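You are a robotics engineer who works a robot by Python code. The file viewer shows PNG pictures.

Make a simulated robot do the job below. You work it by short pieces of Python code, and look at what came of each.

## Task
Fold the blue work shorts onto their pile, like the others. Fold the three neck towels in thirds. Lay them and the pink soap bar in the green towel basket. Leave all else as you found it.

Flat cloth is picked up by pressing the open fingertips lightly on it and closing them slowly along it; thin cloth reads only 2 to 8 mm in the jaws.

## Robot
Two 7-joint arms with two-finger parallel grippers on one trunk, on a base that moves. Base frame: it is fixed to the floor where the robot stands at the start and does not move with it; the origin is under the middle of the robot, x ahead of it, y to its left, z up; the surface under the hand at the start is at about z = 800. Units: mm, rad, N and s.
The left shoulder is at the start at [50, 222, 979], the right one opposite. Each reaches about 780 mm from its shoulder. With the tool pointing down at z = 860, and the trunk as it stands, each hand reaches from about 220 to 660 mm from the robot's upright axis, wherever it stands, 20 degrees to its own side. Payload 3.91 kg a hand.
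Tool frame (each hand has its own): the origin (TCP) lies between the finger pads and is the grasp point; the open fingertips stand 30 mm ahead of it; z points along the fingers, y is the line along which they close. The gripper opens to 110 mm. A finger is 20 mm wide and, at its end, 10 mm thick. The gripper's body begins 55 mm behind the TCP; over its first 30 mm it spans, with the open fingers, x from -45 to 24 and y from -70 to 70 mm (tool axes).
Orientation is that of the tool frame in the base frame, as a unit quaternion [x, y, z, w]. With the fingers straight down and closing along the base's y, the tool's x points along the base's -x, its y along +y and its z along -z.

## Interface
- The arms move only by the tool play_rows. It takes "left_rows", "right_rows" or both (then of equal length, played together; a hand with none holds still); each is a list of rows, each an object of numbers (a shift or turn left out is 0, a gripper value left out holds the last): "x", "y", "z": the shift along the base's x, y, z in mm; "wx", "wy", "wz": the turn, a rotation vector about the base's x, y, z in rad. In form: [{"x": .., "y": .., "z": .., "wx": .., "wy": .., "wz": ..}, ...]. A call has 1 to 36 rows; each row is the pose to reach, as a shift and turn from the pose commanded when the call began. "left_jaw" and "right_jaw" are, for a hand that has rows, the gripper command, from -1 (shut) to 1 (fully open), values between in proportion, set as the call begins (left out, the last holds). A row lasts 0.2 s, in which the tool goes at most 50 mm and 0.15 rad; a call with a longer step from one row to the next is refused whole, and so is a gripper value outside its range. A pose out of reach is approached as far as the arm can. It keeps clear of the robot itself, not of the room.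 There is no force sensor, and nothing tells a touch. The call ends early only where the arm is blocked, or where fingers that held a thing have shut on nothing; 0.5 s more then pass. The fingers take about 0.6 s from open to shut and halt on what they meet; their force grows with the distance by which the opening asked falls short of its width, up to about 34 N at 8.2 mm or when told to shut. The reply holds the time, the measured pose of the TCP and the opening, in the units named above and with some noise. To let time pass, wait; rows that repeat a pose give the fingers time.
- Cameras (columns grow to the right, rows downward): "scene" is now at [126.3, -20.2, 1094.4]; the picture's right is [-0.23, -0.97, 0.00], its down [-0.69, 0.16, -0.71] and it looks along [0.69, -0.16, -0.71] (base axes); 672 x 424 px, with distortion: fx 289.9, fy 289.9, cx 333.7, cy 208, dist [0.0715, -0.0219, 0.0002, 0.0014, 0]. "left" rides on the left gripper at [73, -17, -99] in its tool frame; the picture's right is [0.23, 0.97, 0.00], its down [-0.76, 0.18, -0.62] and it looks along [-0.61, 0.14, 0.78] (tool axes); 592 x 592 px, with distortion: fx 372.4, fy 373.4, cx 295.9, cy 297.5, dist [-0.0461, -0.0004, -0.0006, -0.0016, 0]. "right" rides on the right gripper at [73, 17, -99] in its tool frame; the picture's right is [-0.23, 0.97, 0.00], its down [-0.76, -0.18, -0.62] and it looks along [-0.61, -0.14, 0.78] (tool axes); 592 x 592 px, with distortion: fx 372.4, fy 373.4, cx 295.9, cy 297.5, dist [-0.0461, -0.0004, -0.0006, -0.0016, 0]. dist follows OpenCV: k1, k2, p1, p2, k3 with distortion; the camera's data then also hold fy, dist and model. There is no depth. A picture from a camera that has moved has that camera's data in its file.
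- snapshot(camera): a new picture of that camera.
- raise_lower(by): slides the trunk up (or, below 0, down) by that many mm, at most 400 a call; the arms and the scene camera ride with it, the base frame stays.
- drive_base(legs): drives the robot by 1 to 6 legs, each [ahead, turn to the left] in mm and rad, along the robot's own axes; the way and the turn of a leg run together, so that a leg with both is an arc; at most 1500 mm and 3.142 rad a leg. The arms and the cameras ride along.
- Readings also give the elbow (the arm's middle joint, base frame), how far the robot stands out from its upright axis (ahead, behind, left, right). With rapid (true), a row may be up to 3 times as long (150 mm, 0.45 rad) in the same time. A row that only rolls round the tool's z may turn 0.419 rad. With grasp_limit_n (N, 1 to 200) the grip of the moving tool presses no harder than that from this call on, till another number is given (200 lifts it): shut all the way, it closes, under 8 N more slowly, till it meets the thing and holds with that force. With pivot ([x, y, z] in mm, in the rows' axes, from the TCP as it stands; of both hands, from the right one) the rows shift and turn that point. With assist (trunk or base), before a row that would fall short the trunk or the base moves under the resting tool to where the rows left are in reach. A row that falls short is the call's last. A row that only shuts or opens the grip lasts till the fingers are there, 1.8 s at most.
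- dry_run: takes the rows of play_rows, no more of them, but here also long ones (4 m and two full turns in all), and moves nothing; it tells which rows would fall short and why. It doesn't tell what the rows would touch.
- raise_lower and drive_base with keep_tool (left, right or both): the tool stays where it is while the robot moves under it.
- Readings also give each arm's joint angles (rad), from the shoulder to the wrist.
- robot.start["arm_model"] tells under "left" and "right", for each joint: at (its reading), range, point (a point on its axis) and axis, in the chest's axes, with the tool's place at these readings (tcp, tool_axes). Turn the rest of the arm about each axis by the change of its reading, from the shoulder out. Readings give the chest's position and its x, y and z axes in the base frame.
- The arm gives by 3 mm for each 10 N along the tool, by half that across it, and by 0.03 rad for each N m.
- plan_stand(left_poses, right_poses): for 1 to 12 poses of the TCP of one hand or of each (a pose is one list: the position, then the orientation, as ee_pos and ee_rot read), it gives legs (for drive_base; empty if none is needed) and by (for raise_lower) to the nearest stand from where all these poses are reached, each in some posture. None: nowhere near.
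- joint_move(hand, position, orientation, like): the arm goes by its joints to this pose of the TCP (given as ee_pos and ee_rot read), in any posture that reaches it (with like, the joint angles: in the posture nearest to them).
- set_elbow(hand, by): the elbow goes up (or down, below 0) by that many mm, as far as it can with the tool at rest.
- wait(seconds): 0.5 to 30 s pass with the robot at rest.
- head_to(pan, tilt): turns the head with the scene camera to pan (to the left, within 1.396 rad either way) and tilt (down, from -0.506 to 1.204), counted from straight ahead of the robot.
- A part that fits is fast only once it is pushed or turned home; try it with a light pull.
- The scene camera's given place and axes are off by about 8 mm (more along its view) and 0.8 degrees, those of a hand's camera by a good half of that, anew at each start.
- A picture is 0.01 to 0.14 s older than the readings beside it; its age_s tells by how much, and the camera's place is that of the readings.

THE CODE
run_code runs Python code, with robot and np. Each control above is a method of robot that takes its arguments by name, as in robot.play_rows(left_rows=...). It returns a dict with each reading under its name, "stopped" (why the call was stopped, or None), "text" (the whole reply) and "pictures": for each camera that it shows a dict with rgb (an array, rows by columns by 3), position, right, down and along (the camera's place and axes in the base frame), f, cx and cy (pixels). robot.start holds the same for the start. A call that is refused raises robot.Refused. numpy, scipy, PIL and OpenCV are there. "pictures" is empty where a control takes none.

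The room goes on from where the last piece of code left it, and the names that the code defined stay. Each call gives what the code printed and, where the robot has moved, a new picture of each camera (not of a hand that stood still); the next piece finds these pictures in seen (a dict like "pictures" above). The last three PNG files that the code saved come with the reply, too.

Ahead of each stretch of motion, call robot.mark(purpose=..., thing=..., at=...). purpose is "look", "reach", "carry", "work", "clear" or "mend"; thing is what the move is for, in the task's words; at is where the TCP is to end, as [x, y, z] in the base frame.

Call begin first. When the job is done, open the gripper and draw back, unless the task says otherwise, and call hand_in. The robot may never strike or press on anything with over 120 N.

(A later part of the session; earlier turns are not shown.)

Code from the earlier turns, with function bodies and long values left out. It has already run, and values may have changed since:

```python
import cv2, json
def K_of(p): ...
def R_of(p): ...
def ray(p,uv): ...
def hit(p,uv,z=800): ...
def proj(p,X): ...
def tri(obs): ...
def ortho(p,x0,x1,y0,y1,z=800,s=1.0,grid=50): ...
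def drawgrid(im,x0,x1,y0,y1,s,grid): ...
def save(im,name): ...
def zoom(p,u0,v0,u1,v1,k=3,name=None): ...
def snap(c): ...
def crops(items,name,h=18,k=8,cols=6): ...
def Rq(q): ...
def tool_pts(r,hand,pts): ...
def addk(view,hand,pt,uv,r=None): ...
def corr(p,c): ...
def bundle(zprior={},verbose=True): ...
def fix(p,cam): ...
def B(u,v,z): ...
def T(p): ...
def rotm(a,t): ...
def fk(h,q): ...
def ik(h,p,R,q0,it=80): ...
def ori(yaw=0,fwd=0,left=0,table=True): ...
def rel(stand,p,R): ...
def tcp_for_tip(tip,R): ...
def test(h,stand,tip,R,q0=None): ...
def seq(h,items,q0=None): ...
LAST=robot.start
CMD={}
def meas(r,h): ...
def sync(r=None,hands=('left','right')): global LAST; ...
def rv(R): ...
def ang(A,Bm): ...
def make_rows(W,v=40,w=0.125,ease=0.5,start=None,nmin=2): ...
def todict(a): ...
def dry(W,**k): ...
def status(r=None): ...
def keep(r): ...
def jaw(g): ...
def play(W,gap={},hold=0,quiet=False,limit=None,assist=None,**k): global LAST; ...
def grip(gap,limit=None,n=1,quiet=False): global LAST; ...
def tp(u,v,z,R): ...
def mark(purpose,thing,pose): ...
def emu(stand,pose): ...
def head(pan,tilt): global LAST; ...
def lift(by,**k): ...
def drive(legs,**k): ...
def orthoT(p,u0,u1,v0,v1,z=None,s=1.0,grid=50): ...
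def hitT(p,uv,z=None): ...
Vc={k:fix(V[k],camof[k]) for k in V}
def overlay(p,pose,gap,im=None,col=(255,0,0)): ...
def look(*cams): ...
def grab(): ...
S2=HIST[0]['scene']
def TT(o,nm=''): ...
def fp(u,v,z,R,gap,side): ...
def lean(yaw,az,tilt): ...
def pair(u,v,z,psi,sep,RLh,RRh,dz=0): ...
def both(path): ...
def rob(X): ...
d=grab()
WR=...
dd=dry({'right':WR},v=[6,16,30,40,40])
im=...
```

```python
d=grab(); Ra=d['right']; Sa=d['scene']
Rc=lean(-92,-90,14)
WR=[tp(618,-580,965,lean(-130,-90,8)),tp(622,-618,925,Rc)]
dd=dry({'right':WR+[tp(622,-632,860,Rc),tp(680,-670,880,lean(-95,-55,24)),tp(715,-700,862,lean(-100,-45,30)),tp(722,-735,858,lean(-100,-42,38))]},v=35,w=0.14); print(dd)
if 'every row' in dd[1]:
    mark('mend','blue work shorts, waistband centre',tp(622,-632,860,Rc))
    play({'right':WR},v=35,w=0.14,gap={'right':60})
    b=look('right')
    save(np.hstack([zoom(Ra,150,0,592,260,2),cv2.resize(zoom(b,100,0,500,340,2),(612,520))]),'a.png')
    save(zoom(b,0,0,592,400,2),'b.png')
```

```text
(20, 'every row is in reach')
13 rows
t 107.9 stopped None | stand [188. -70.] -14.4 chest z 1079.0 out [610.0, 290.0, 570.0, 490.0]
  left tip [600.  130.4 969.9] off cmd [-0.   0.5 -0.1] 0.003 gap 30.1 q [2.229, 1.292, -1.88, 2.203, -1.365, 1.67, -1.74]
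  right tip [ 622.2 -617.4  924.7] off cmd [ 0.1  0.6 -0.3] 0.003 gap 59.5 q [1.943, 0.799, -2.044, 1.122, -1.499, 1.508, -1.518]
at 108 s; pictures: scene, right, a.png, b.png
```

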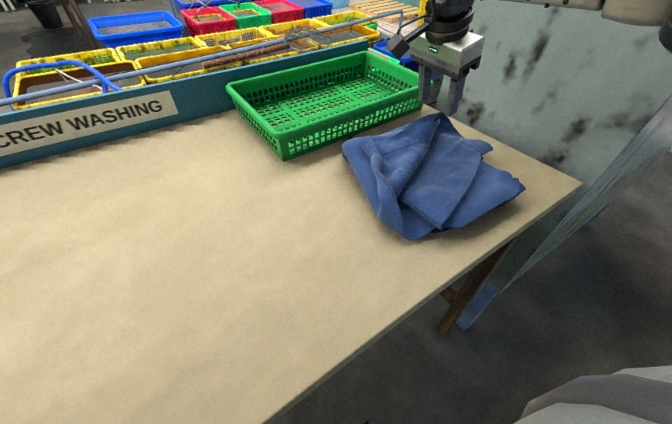

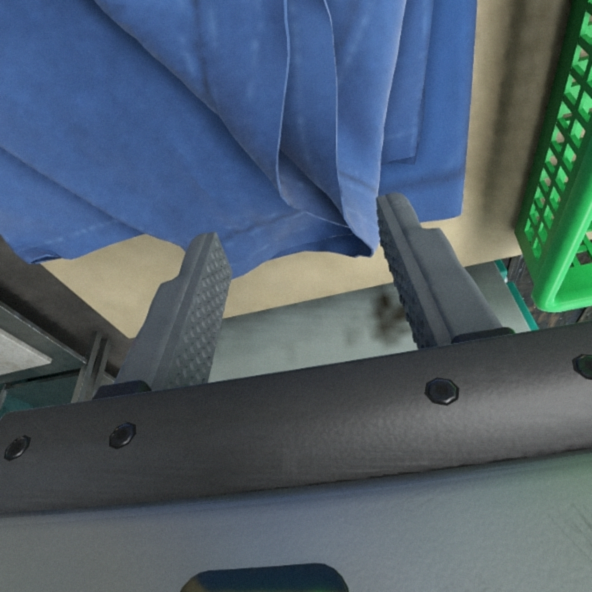

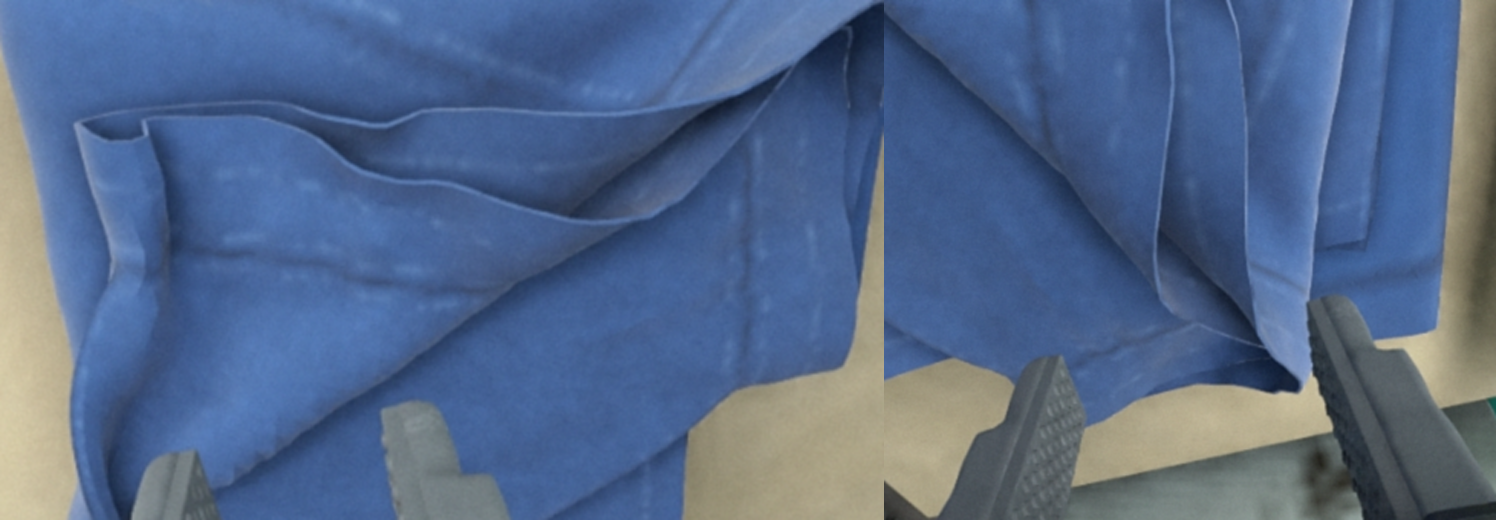

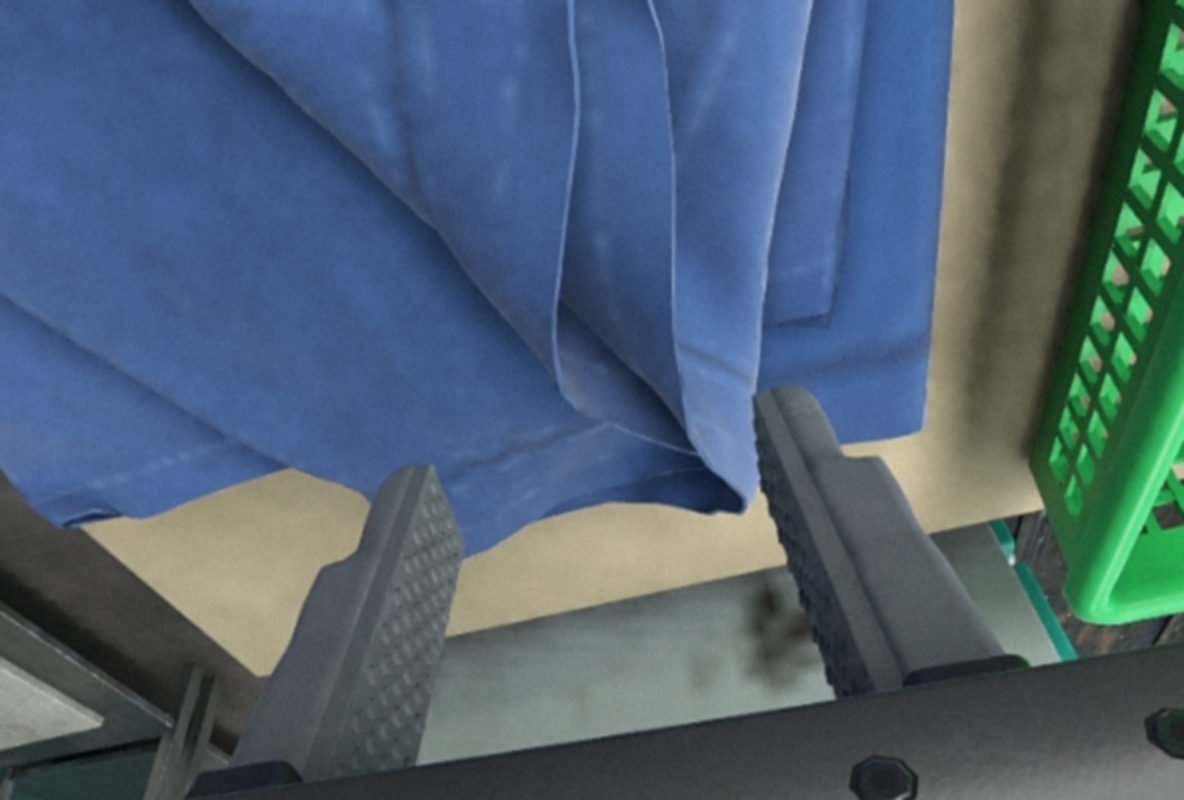

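```python
d=grab(); Rb=d['right']
TT([(Ra,(474,53)),(Rb,(340,173))],'centre seam end')
TT([(Ra,(477.5,107.5)),(Rb,(282,196))],'near layer kink')
TT([(Ra,(574,14)),(Rb,(305,212))],'near layer 2nd')
TT([(Sa,(441.5,112)),(Rb,(372,253))],'peak')
TT([(Ra,(189,62)),(Sa,(361.5,144))],'outer corner a')
TT([(Ra,(224,60)),(Sa,(369,137))],'outer corner b')
TT([(Ra,(572,183)),(Sa,(493.5,149))],'inner corner')
TT([(Ra,(400,146)),(Rb,(212,108))],'band seam at diagonal')
print(np.round(hitT(Rb,[(415,161),(461,214)],832)))
```

```text
centre seam end [ 642. -616.  894.] [[-0.7, -1.0], [-1.0, 1.2]]
near layer kink [ 615. -619.  896.] [[-0.3, -0.6], [-0.5, 0.5]]
near layer 2nd [ 614. -772.  719.] [[0.7, 13.8], [9.4, -4.5]]
peak [ 653. -687.  876.] [[0.4, -0.3], [0.3, -1.6]]
outer corner a [ 666. -470.  866.] [[2.3, 1.4], [-0.7, -0.2]]
outer corner b [ 665. -490.  875.] [[-1.6, -1.0], [0.5, 0.1]]
inner corner [ 527. -719.  836.] [[-0.5, -0.3], [0.2, -0.1]]
band seam at diagonal [ 600. -579.  886.] [[0.0, 0.1], [0.1, -0.1]]
[[ 690. -664.  832.]
 [ 722. -717.  832.]]
at 108 s; pictures: none, as the robot has not moved
```

```python
play({'right':[tp(631,-612,900,Rc),tp(631,-621,866,Rc)]},v=[22,18],gap={'right':68})
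grip({'right':0},limit=200)
a=look('right')
WR=[tp(670,-652,880,lean(-95,-58,22)),tp(712,-688,864,lean(-100,-45,30))]
mark('mend','blue work shorts, waistband centre',WR[-1])
if LAST['right_finger_gap']>2.5: play({'right':WR},v=20)
s_=look('scene')
im=zoom(s_,330,85,540,255,6); im=np.clip(255*(im/200.)**0.9,0,255).astype(np.uint8); save(im,'a.png')
save(a['rgb'],'b.png')
```

```text
5 rows
t 109.4 stopped None | stand [188. -70.] -14.4 chest z 1079.0 out [620.0, 290.0, 570.0, 490.0]
  left tip [600.  130.4 969.9] off cmd [-0.   0.5 -0.1] 0.003 gap 30.1 q [2.229, 1.292, -1.88, 2.203, -1.365, 1.67, -1.74]
  right tip [ 631.1 -620.3  865.9] off cmd [ 0.   0.7 -0.1] 0.003 gap 67.4 q [1.815, 0.777, -2.046, 1.08, -1.52, 1.393, -1.508]
t 110.1 stopped None | stand [188. -70.] -14.4 chest z 1079.0 out [620.0, 290.0, 570.0, 490.0]
  left tip [599.9 130.4 969.9] off cmd [-0.1  0.5 -0.1] 0.003 gap 30.1 q [2.229, 1.292, -1.88, 2.203, -1.365, 1.67, -1.74]
  right tip [ 630.9 -620.3  865.6] off cmd [-0.2  0.7 -0.4] 0.003 gap 3.2 q [1.815, 0.778, -2.046, 1.08, -1.52, 1.393, -1.506]
7 rows
t 112.5 stopped None | stand [188. -70.] -14.4 chest z 1078.4 out [670.0, 290.0, 570.0, 490.0]
  left tip [599.9 130.4 969.9] off cmd [-0.1  0.5 -0.1] 0.003 gap 30.1 q [2.229, 1.292, -1.878, 2.201, -1.363, 1.672, -1.74]
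  right tip [ 711.9 -686.9  864.1] off cmd [-0.1  1.1  0. ] 0.003 gap 3.2 q [1.716, 0.744, -2.019, 0.864, -1.616, 0.965, -1.431]
at 113 s; pictures: scene, right, a.png, b.png
```

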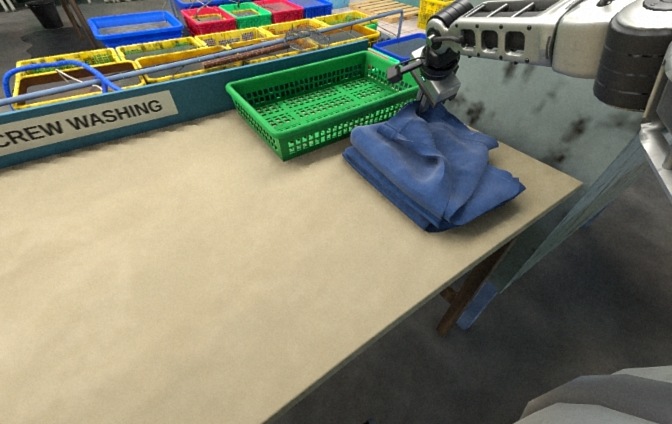

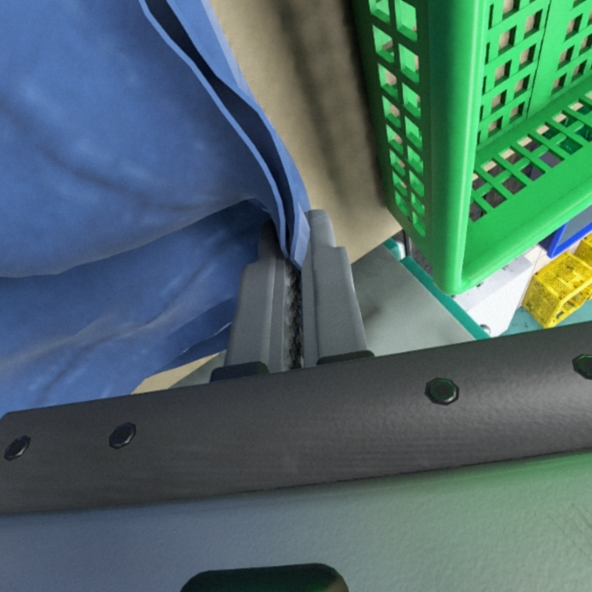

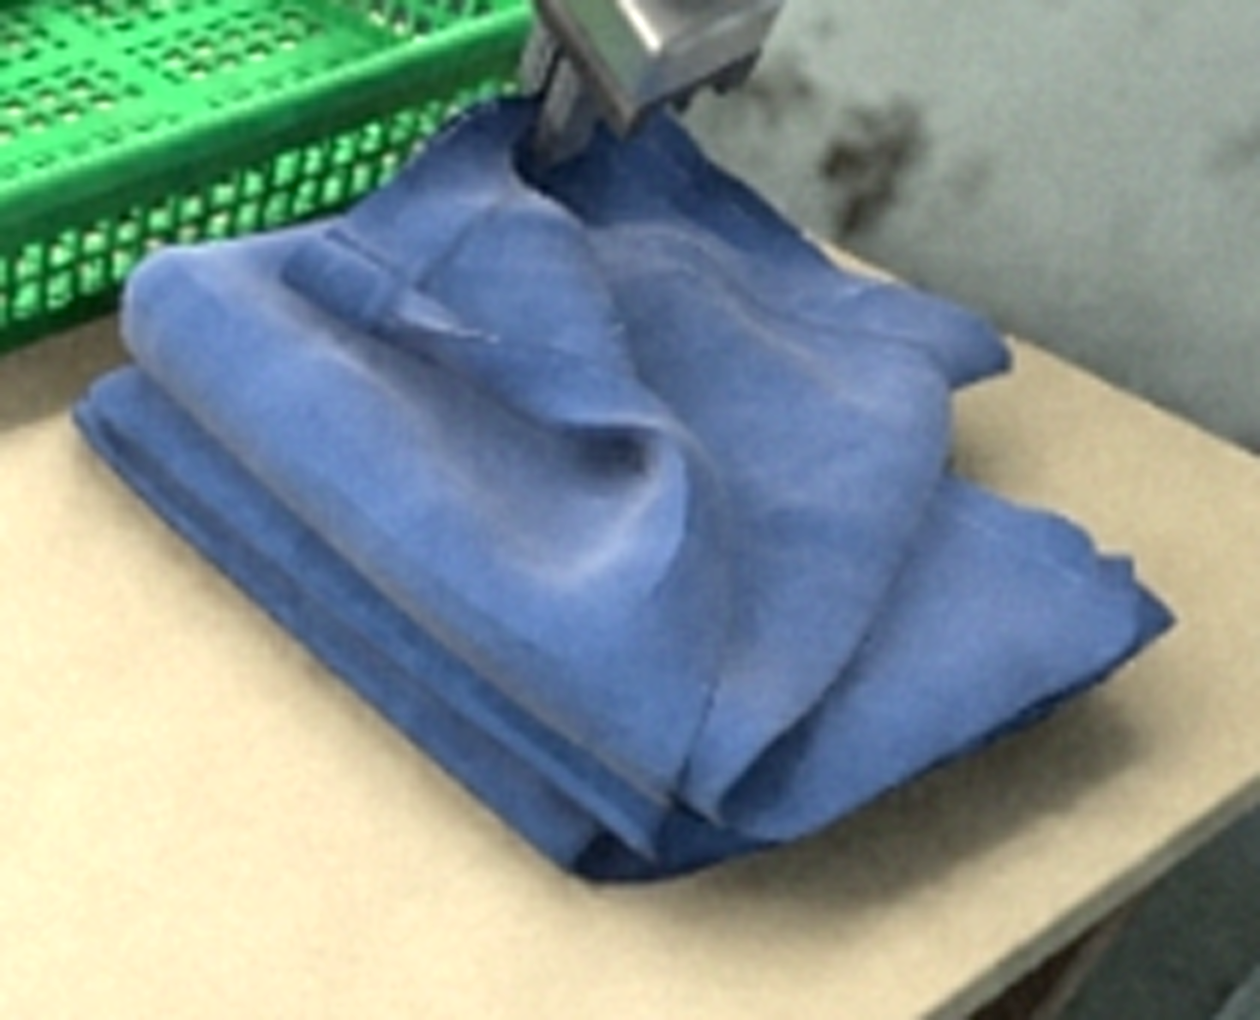

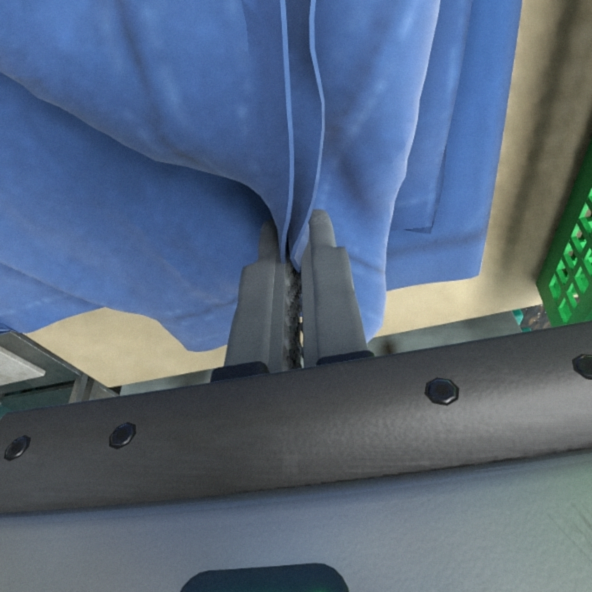

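```python
WR=[tp(712,-692,862,lean(-100,-45,31)),tp(708,-735,856,lean(-102,-44,37)),tp(700,-730,905,lean(-108,-44,35)),tp(660,-620,960,lean(-150,-40,15)),tp(660,-555,935,lean(-180,0,8))]
dd=dry({'right':WR},v=[5,16,30,40,35],w=0.14); print(dd)
if 'every row' in dd[1]:
    mark('mend','blue work shorts, stray waist corner',WR[-1])
    play({'right':WR},v=[5,16,30,40,35],w=0.14,gap={'right':30})
    s_,b=look('scene','right')
    im=zoom(s_,330,85,540,255,6); im=np.clip(255*(im/200.)**0.9,0,255).astype(np.uint8); save(im,'a.png')
    save(zoom(b,0,0,592,400,2),'b.png')
```

```text
(17, 'every row is in reach')
17 rows
t 116.4 stopped None | stand [188. -70.] -14.4 chest z 1078.8 out [660.0, 290.0, 570.0, 480.0]
  left tip [600.  130.4 969.9] off cmd [-0.   0.5 -0.1] 0.003 gap 30.1 q [2.229, 1.292, -1.88, 2.203, -1.365, 1.67, -1.74]
  right tip [ 660.2 -554.4  935.2] off cmd [0.1 0.6 0.2] 0.003 gap 30.2 q [1.911, 0.778, -1.939, 1.094, -1.302, 1.431, 0.026]
at 116 s; pictures: scene, right, a.png, b.png
```

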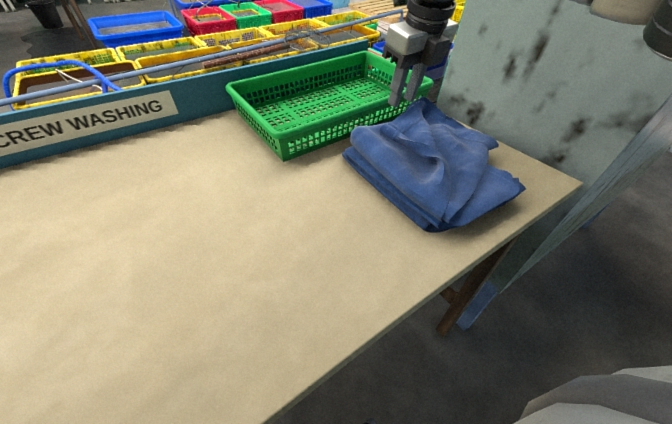

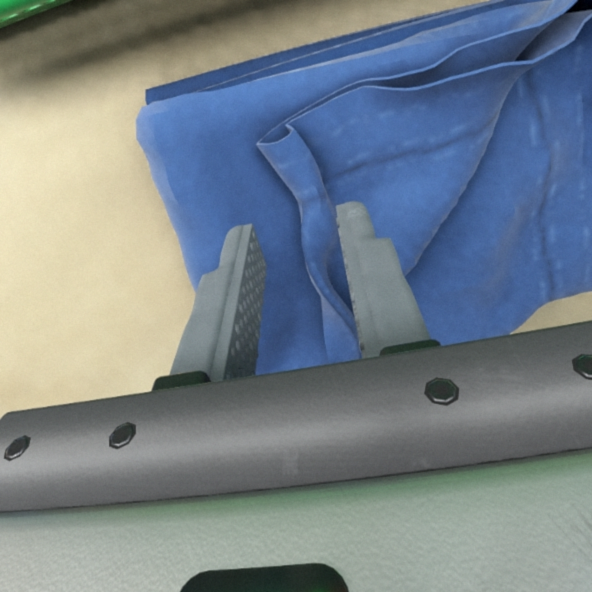

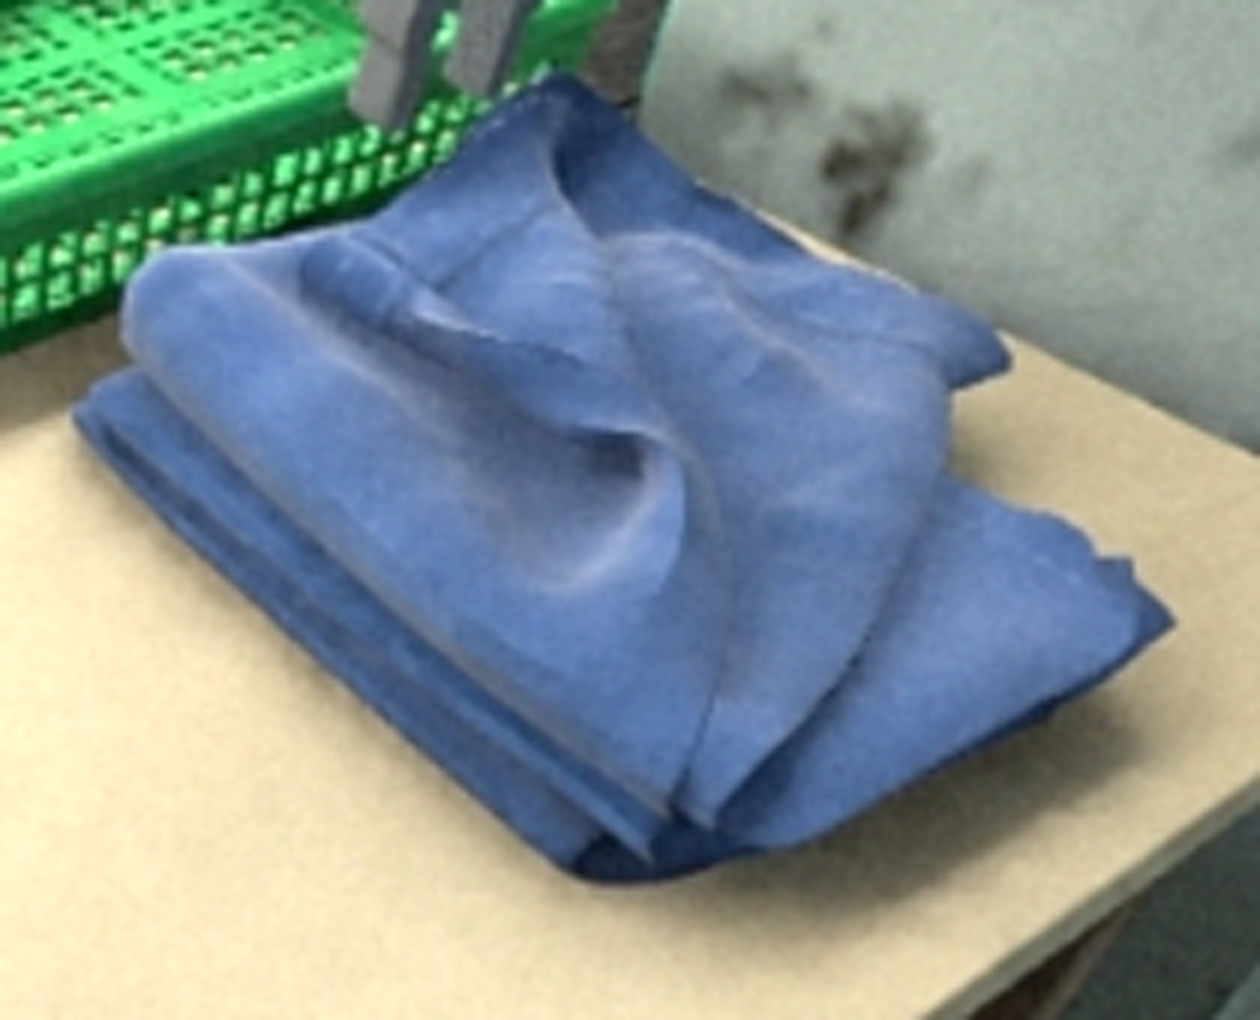

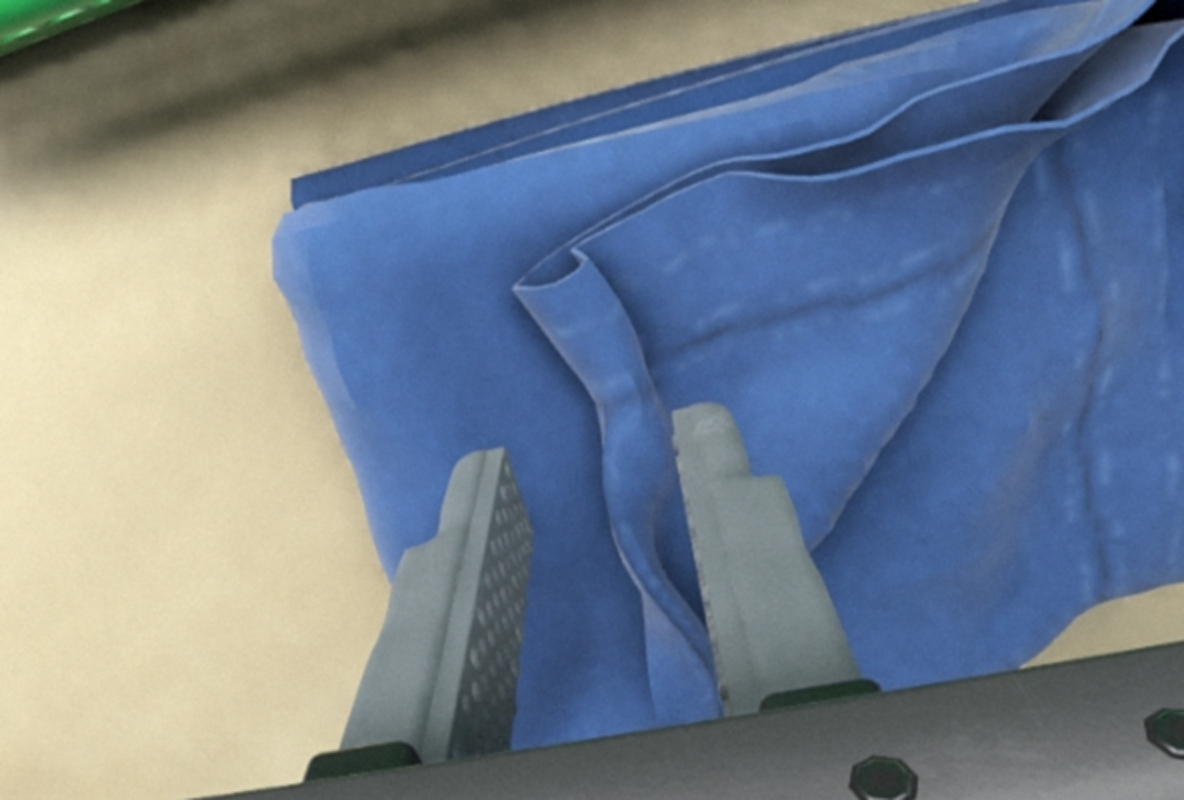

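```python
d=grab(); Rc_=d['right']; Sc=d['scene']
TT([(Rc_,(257,144)),(Sc,(380,131))],'seam tip')
TT([(Rc_,(291,125)),(Sc,(385.5,123.5))],'pleat')
TT([(Rc_,(310,196)),(Sc,(396,133.5))],'band seam on ridge')
TT([(Rc_,(336,178)),(Sc,(400,131))],'band seam on flap')
TT([(Rc_,(140,118)),(Sc,(351.5,133))],'far fold corner')
for z in (836,845): print(np.round(hitT(Sc,[(498.5,145),(489,150),(449,222),(442,219)],z)))
save(orthoT(Rc_,560,760,-720,-450,z=868,s=4,grid=25),'c.png')
```

```text
seam tip [ 686. -537.  864.] [[1.5, 1.0], [-0.4, -0.1]]
pleat [ 692. -556.  872.] [[0.9, 0.6], [-0.3, -0.0]]
band seam on ridge [ 655. -557.  866.] [[-1.7, -1.1], [0.6, -0.0]]
band seam on flap [ 661. -573.  864.] [[-0.7, -0.4], [0.2, -0.0]]
far fold corner [ 712. -481.  865.] [[0.3, 0.2], [-0.1, -0.0]]
[[ 531. -742.  836.]
 [ 531. -710.  836.]
 [ 441. -479.  836.]
 [ 452. -475.  836.]]
[[ 525. -727.  845.]
 [ 525. -695.  845.]
 [ 437. -470.  845.]
 [ 448. -466.  845.]]
at 116 s; pictures: c.png
```

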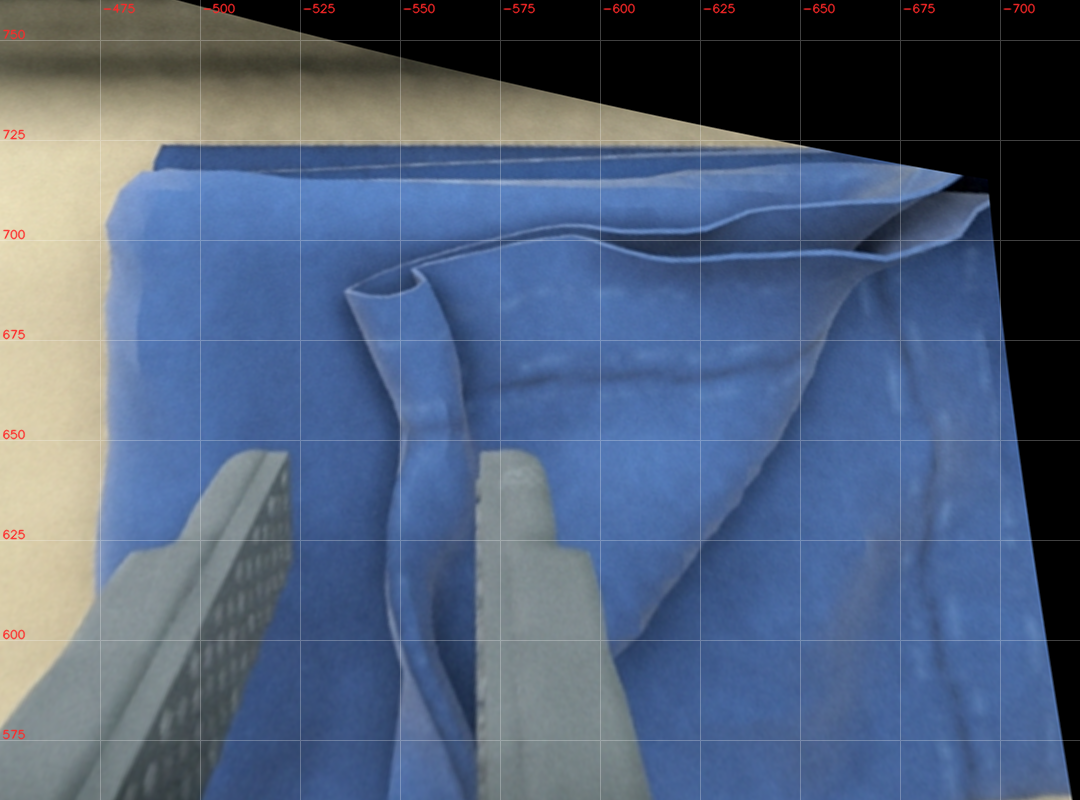

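```python
Rk=lean(-163,17,7)
g=fp(684,-582,856,Rk,50,1)
mark('mend','blue work shorts, stray waist corner',g)
play({'right':[(g[0]+np.array([0,0,25]),Rk),g]},v=[30,12],gap={'right':50})
a=look('right')
e=Rk[:,1].copy(); e[2]=0
play({'right':[(g[0]+e*17,Rk)]},v=5,ease=0,gap={'right':0},limit=25)
b=look('right')
save(np.hstack([zoom(a,130,80,470,380,2),zoom(b,130,80,470,380,2)]),'a.png')
```

```text
7 rows
t 118.1 stopped None | stand [188. -70.] -14.4 chest z 1078.8 out [670.0, 290.0, 570.0, 470.0]
  left tip [600.  130.4 969.9] off cmd [-0.   0.5 -0.1] 0.003 gap 30.1 q [2.229, 1.292, -1.88, 2.203, -1.365, 1.67, -1.74]
  right tip [ 676.6 -557.7  856.2] off cmd [-0.1  0.3  0.2] 0.004 gap 50.2 q [1.717, 0.712, -1.909, 0.946, -1.295, 1.325, -0.354]
4 rows
t 119.5 stopped None | stand [188. -70.] -14.4 chest z 1078.8 out [680.0, 290.0, 570.0, 460.0]
  left tip [599.9 130.4 969.9] off cmd [-0.1  0.5 -0.1] 0.003 gap 30.1 q [2.229, 1.292, -1.88, 2.203, -1.365, 1.67, -1.74]
  right tip [ 681.4 -573.8  855.4] off cmd [-0.3  0.5 -0.6] 0.005 gap 9.0 q [1.693, 0.681, -1.895, 0.831, -1.278, 1.342, -0.433]
at 120 s; pictures: scene, right, a.png
```

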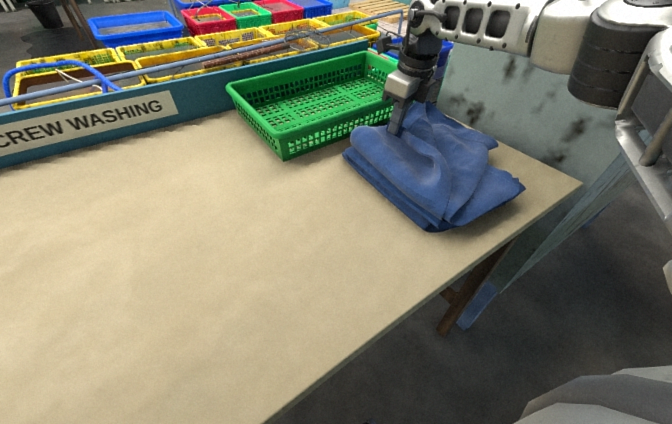

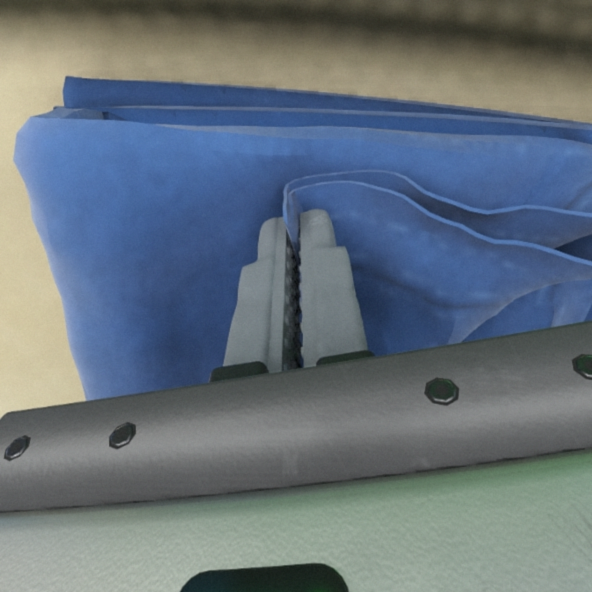

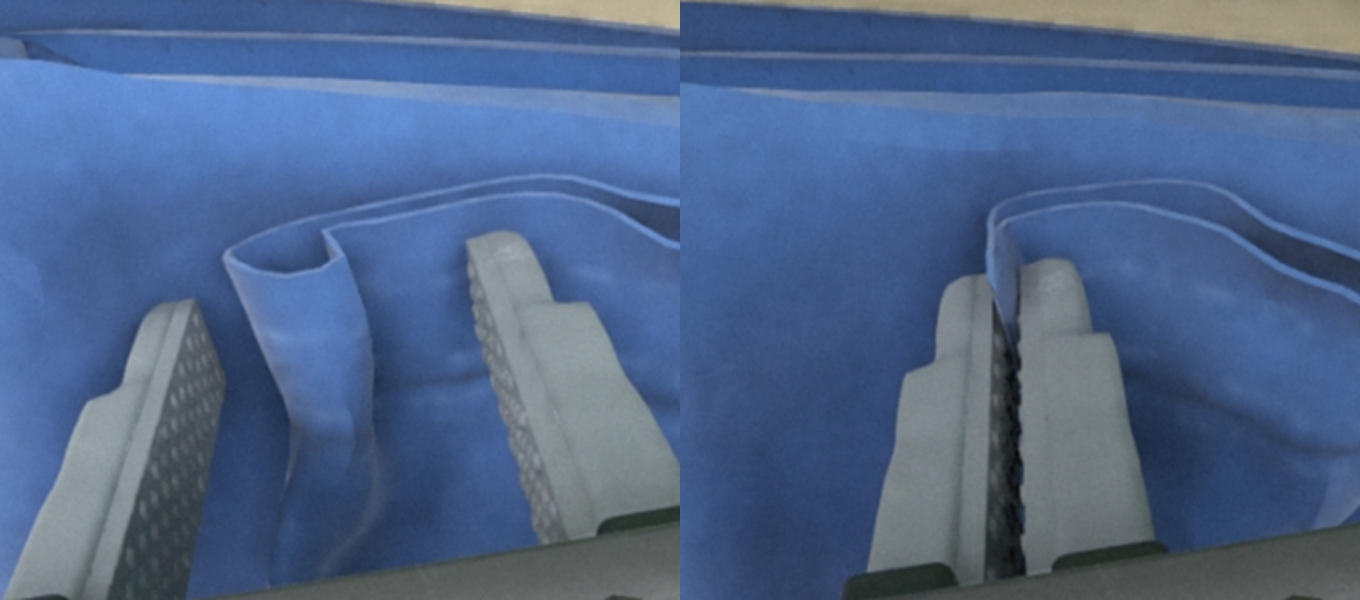

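```python
WR=[tp(660,-598,898,lean(-185,0,8)),tp(620,-645,920,lean(-218,0,10)),tp(580,-690,893,lean(-252,0,15)),tp(562,-708,862,lean(-268,0,20))]
W2=[tp(558,-708,858,lean(-268,0,20)),tp(512,-710,854,lean(-268,0,20)),tp(505,-700,900,lean(-262,0,16))]
dd=dry({'right':WR+W2},v=22,w=0.14); print(dd)
if 'every row' in dd[1]:
    mark('mend','blue work shorts, stray waist corner',WR[-1])
    play({'right':WR},v=22,w=0.14,limit=200)
    s_,b=look('scene','right')
    im=zoom(s_,330,85,540,255,6); im=np.clip(255*(im/200.)**0.9,0,255).astype(np.uint8); save(im,'a.png')
```

```text
(20, 'every row is in reach')
15 rows
t 123.6 stopped None | stand [188. -70.] -14.4 chest z 1078.8 out [550.0, 290.0, 570.0, 640.0]
  left tip [600.1 130.4 969.9] off cmd [ 0.1  0.4 -0.1] 0.003 gap 30.1 q [2.229, 1.292, -1.88, 2.203, -1.365, 1.67, -1.74]
  right tip [ 562.  -708.   862.2] off cmd [ 0.1 -0.   0.2] 0.003 gap 3.0 q [1.892, 1.227, -2.077, 1.175, -1.265, 1.101, 1.157]
at 124 s; pictures: scene, right, a.png
```

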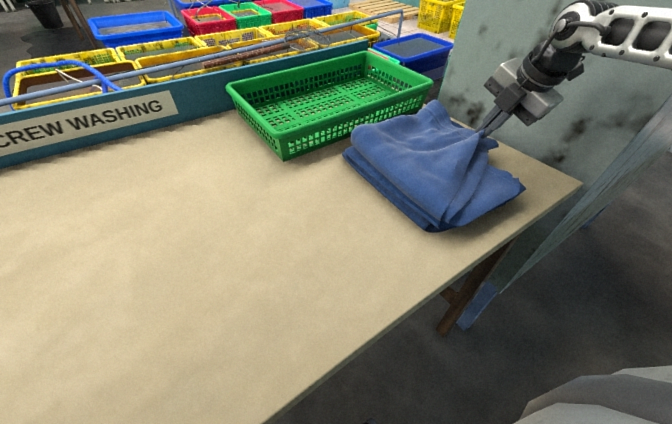

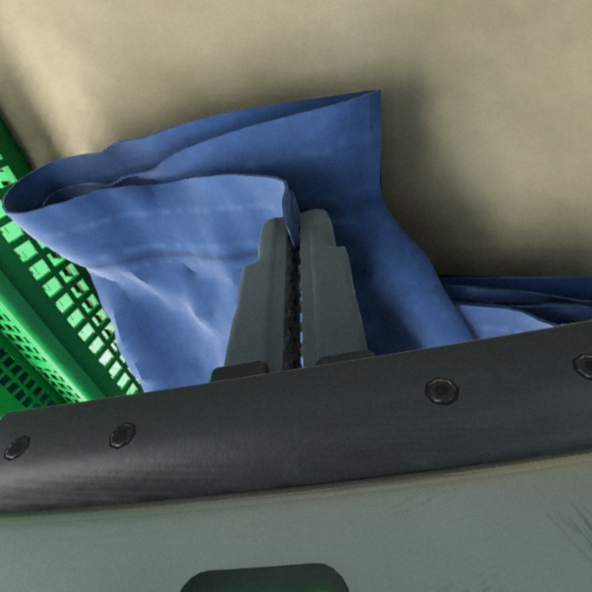

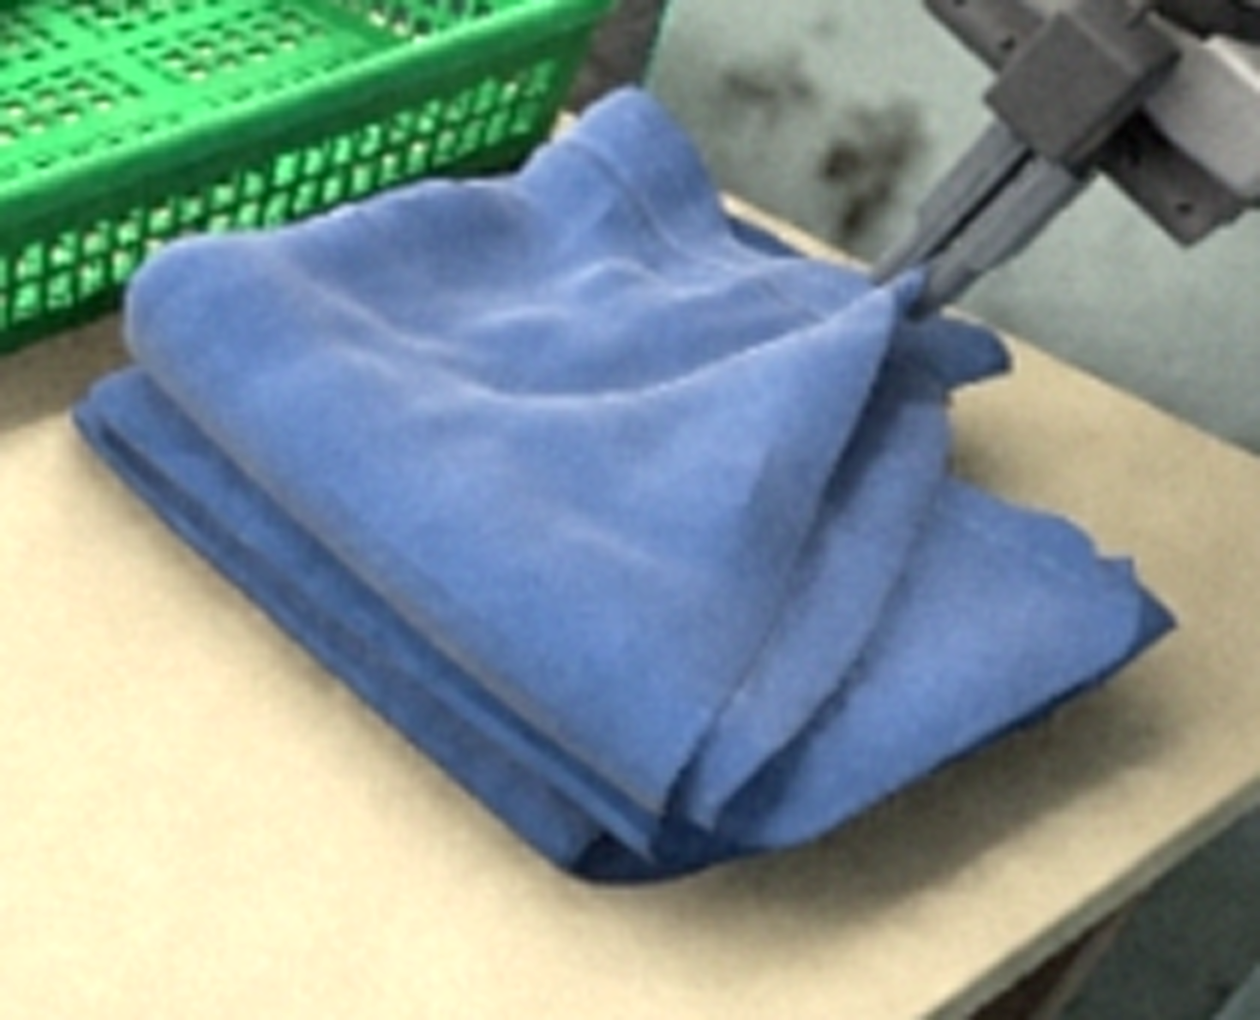

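```python
play({'right':[tp(556,-719,855,lean(-268,0,20))]},v=8)
W2=[tp(551,-719,852,lean(-268,0,20)),tp(508,-719,848,lean(-268,0,20)),tp(503,-712,895,lean(-262,0,16)),tp(520,-640,965,lean(-235,0,8))]
mark('clear','blue work shorts',W2[-1])
play({'right':W2},v=[5,15,30,40],w=0.14,gap={'right':28})
s_,b=look('scene','right')
im=zoom(s_,330,85,540,255,6); im=np.clip(255*(im/200.)**0.9,0,255).astype(np.uint8); save(im,'a.png')
```

```text
4 rows
t 124.7 stopped None | stand [188. -70.] -14.4 chest z 1078.8 out [540.0, 290.0, 570.0, 650.0]
  left tip [600.  130.4 969.8] off cmd [-0.   0.5 -0.2] 0.003 gap 30.1 q [2.229, 1.292, -1.88, 2.203, -1.365, 1.67, -1.74]
  right tip [ 555.9 -718.   854.8] off cmd [-0.1  0.9 -0.2] 0.005 gap 3.0 q [1.868, 1.232, -2.072, 1.14, -1.246, 1.093, 1.11]
11 rows
t 127.4 stopped None | stand [188. -70.] -14.4 chest z 1079.1 out [510.0, 290.0, 570.0, 560.0]
  left tip [600.  130.2 969.9] off cmd [-0.1  0.3 -0.1] 0.003 gap 30.1 q [2.229, 1.292, -1.88, 2.203, -1.365, 1.67, -1.74]
  right tip [ 519.4 -639.4  965.2] off cmd [-0.8  0.6  0.2] 0.006 gap 28.0 q [2.135, 1.253, -1.963, 1.428, -1.41, 1.597, 0.866]
at 127 s; pictures: scene, right, a.png
```

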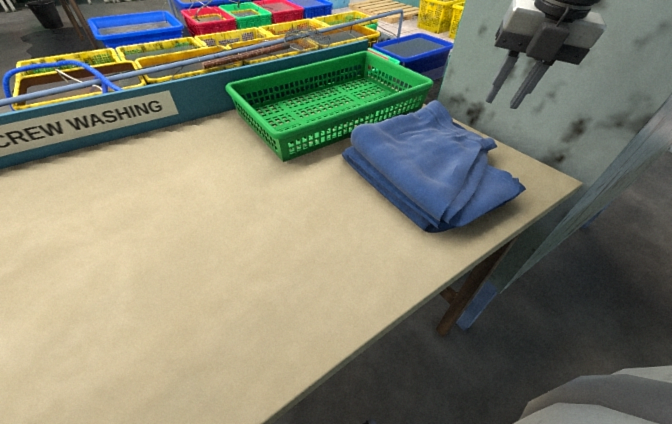

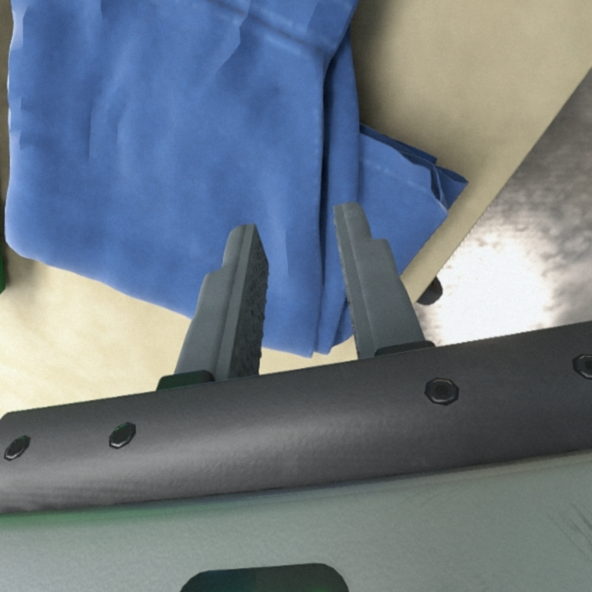

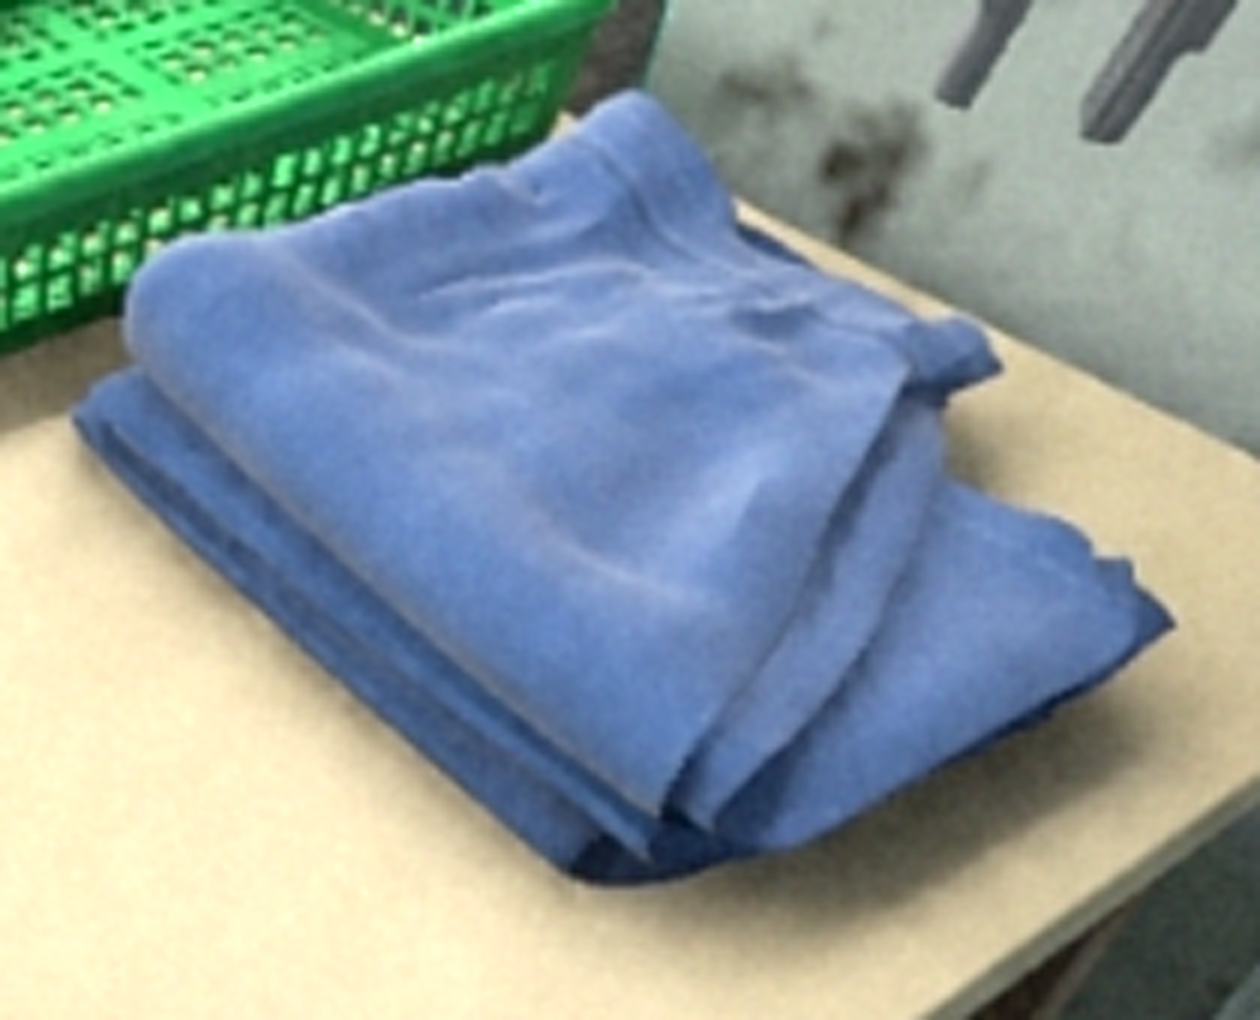

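```python
d=grab()
print([np.round(hitT(d['scene'],(436,100),z)) for z in (870,880,890)])
Rp=lean(-222,-42,32)
WR=[tp(630,-660,945,lean(-226,-42,20)),tp(690,-690,895,Rp),tp(700,-706,858,Rp),tp(702,-712,843,Rp)]
W2=[tp(700,-716,870,Rp),tp(650,-640,950,lean(-205,-42,20)),tp(520,-400,990,lean(-110,-42,4))]
dd=dry({'right':WR+W2},v=30); print(dd)
if 'every row' in dd[1]:
    mark('work','blue work shorts, press the waist corner flat',WR[-1])
    play({'right':WR},v=[42,32,18,9],gap={'right':14},hold=2)
    mark('clear','blue work shorts',W2[-1])
    play({'right':W2},v=[20,40,45],w=0.145)
    s_=look('scene')
    im=zoom(s_,330,85,540,255,6); im=np.clip(255*(im/200.)**0.9,0,255).astype(np.uint8); save(im,'a.png')
```

```text
[array([ 709., -734.,  870.]), array([ 696., -715.,  880.]), array([ 683., -697.,  890.])]
(29, 'every row is in reach')
13 rows
t 130.1 stopped None | stand [188. -70.] -14.4 chest z 1078.5 out [670.0, 290.0, 570.0, 530.0]
  left tip [599.9 130.5 969.8] off cmd [-0.1  0.6 -0.2] 0.003 gap 30.1 q [2.229, 1.292, -1.878, 2.201, -1.363, 1.67, -1.74]
  right tip [ 702.1 -710.6  843.3] off cmd [0.3 1.5 0.4] 0.006 gap 14.0 q [1.66, 0.794, -1.998, 0.853, -1.62, 0.873, 0.66]
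18 rows
t 134.1 stopped None | stand [188. -70.] -14.4 chest z 1078.1 out [460.0, 290.0, 570.0, 520.0]
  left tip [599.9 130.5 969.7] off cmd [-0.1  0.6 -0.3] 0.003 gap 30.1 q [2.231, 1.292, -1.878, 2.201, -1.363, 1.672, -1.74]
  right tip [ 519.1 -399.4  989.4] off cmd [-0.9  0.7 -0.6] 0.007 gap 14.0 q [2.155, 0.949, -1.84, 1.944, -1.255, 1.644, -0.515]
at 134 s; pictures: scene, right, a.png
```

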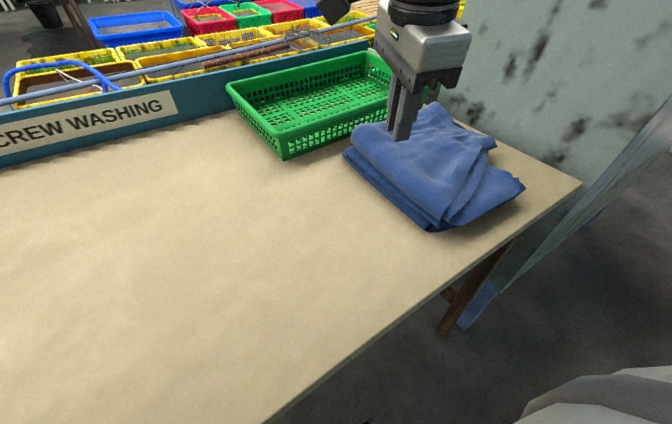

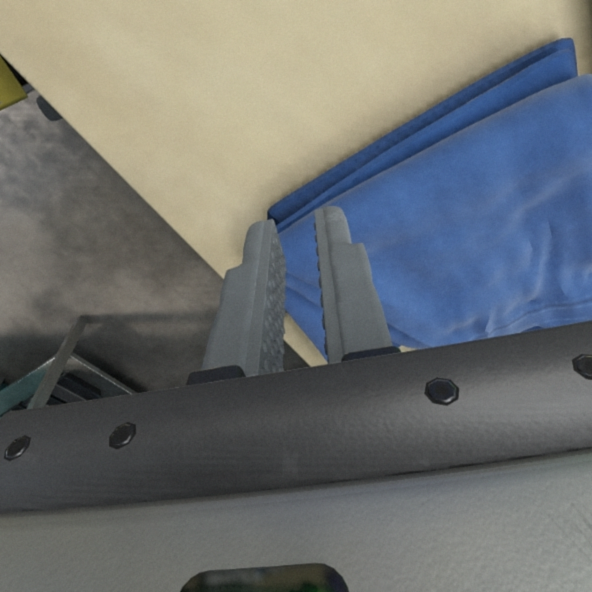

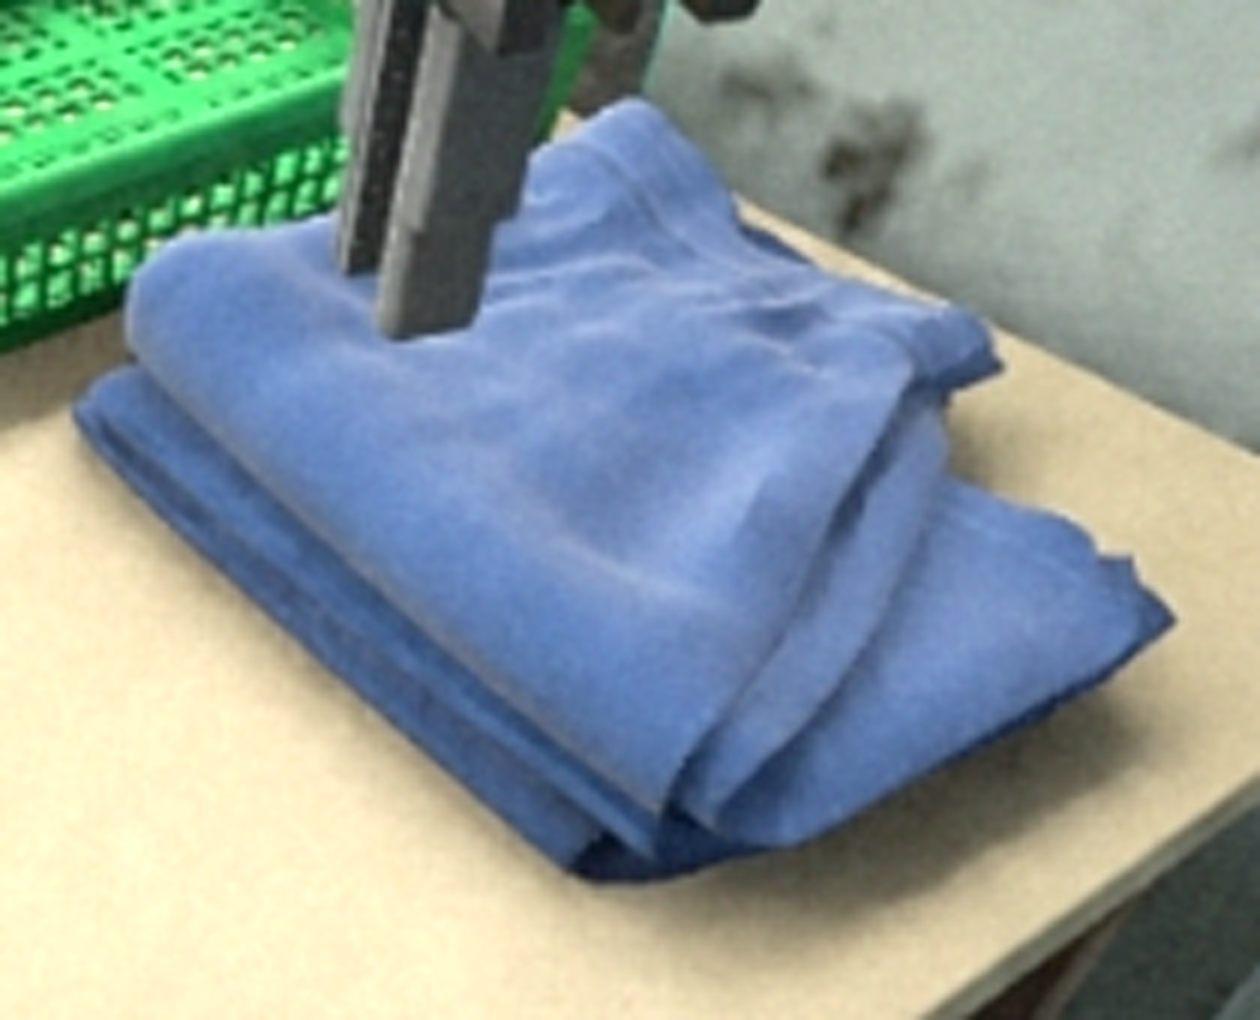

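```python
robot.mark(purpose='look',thing='neck towels',at=[float(a) for a in np.round(CMD['left'][0],1)])
s_=head(1.0,0.6)
save(np.hstack([cv2.resize(zoom(Vc['L1'],0,0,300,280,3),(750,700))[::-1,::-1],cv2.resize(zoom(Vc['S1'],45,90,195,230,5),(750,700))]),'a.png')
save(zoom(S2,0,110,220,270,6),'b.png')
save(zoom(Vc['S1'],100,20,330,135,6),'c.png')
```

```text
at 136 s; pictures: scene, a.png, b.png, c.png
```

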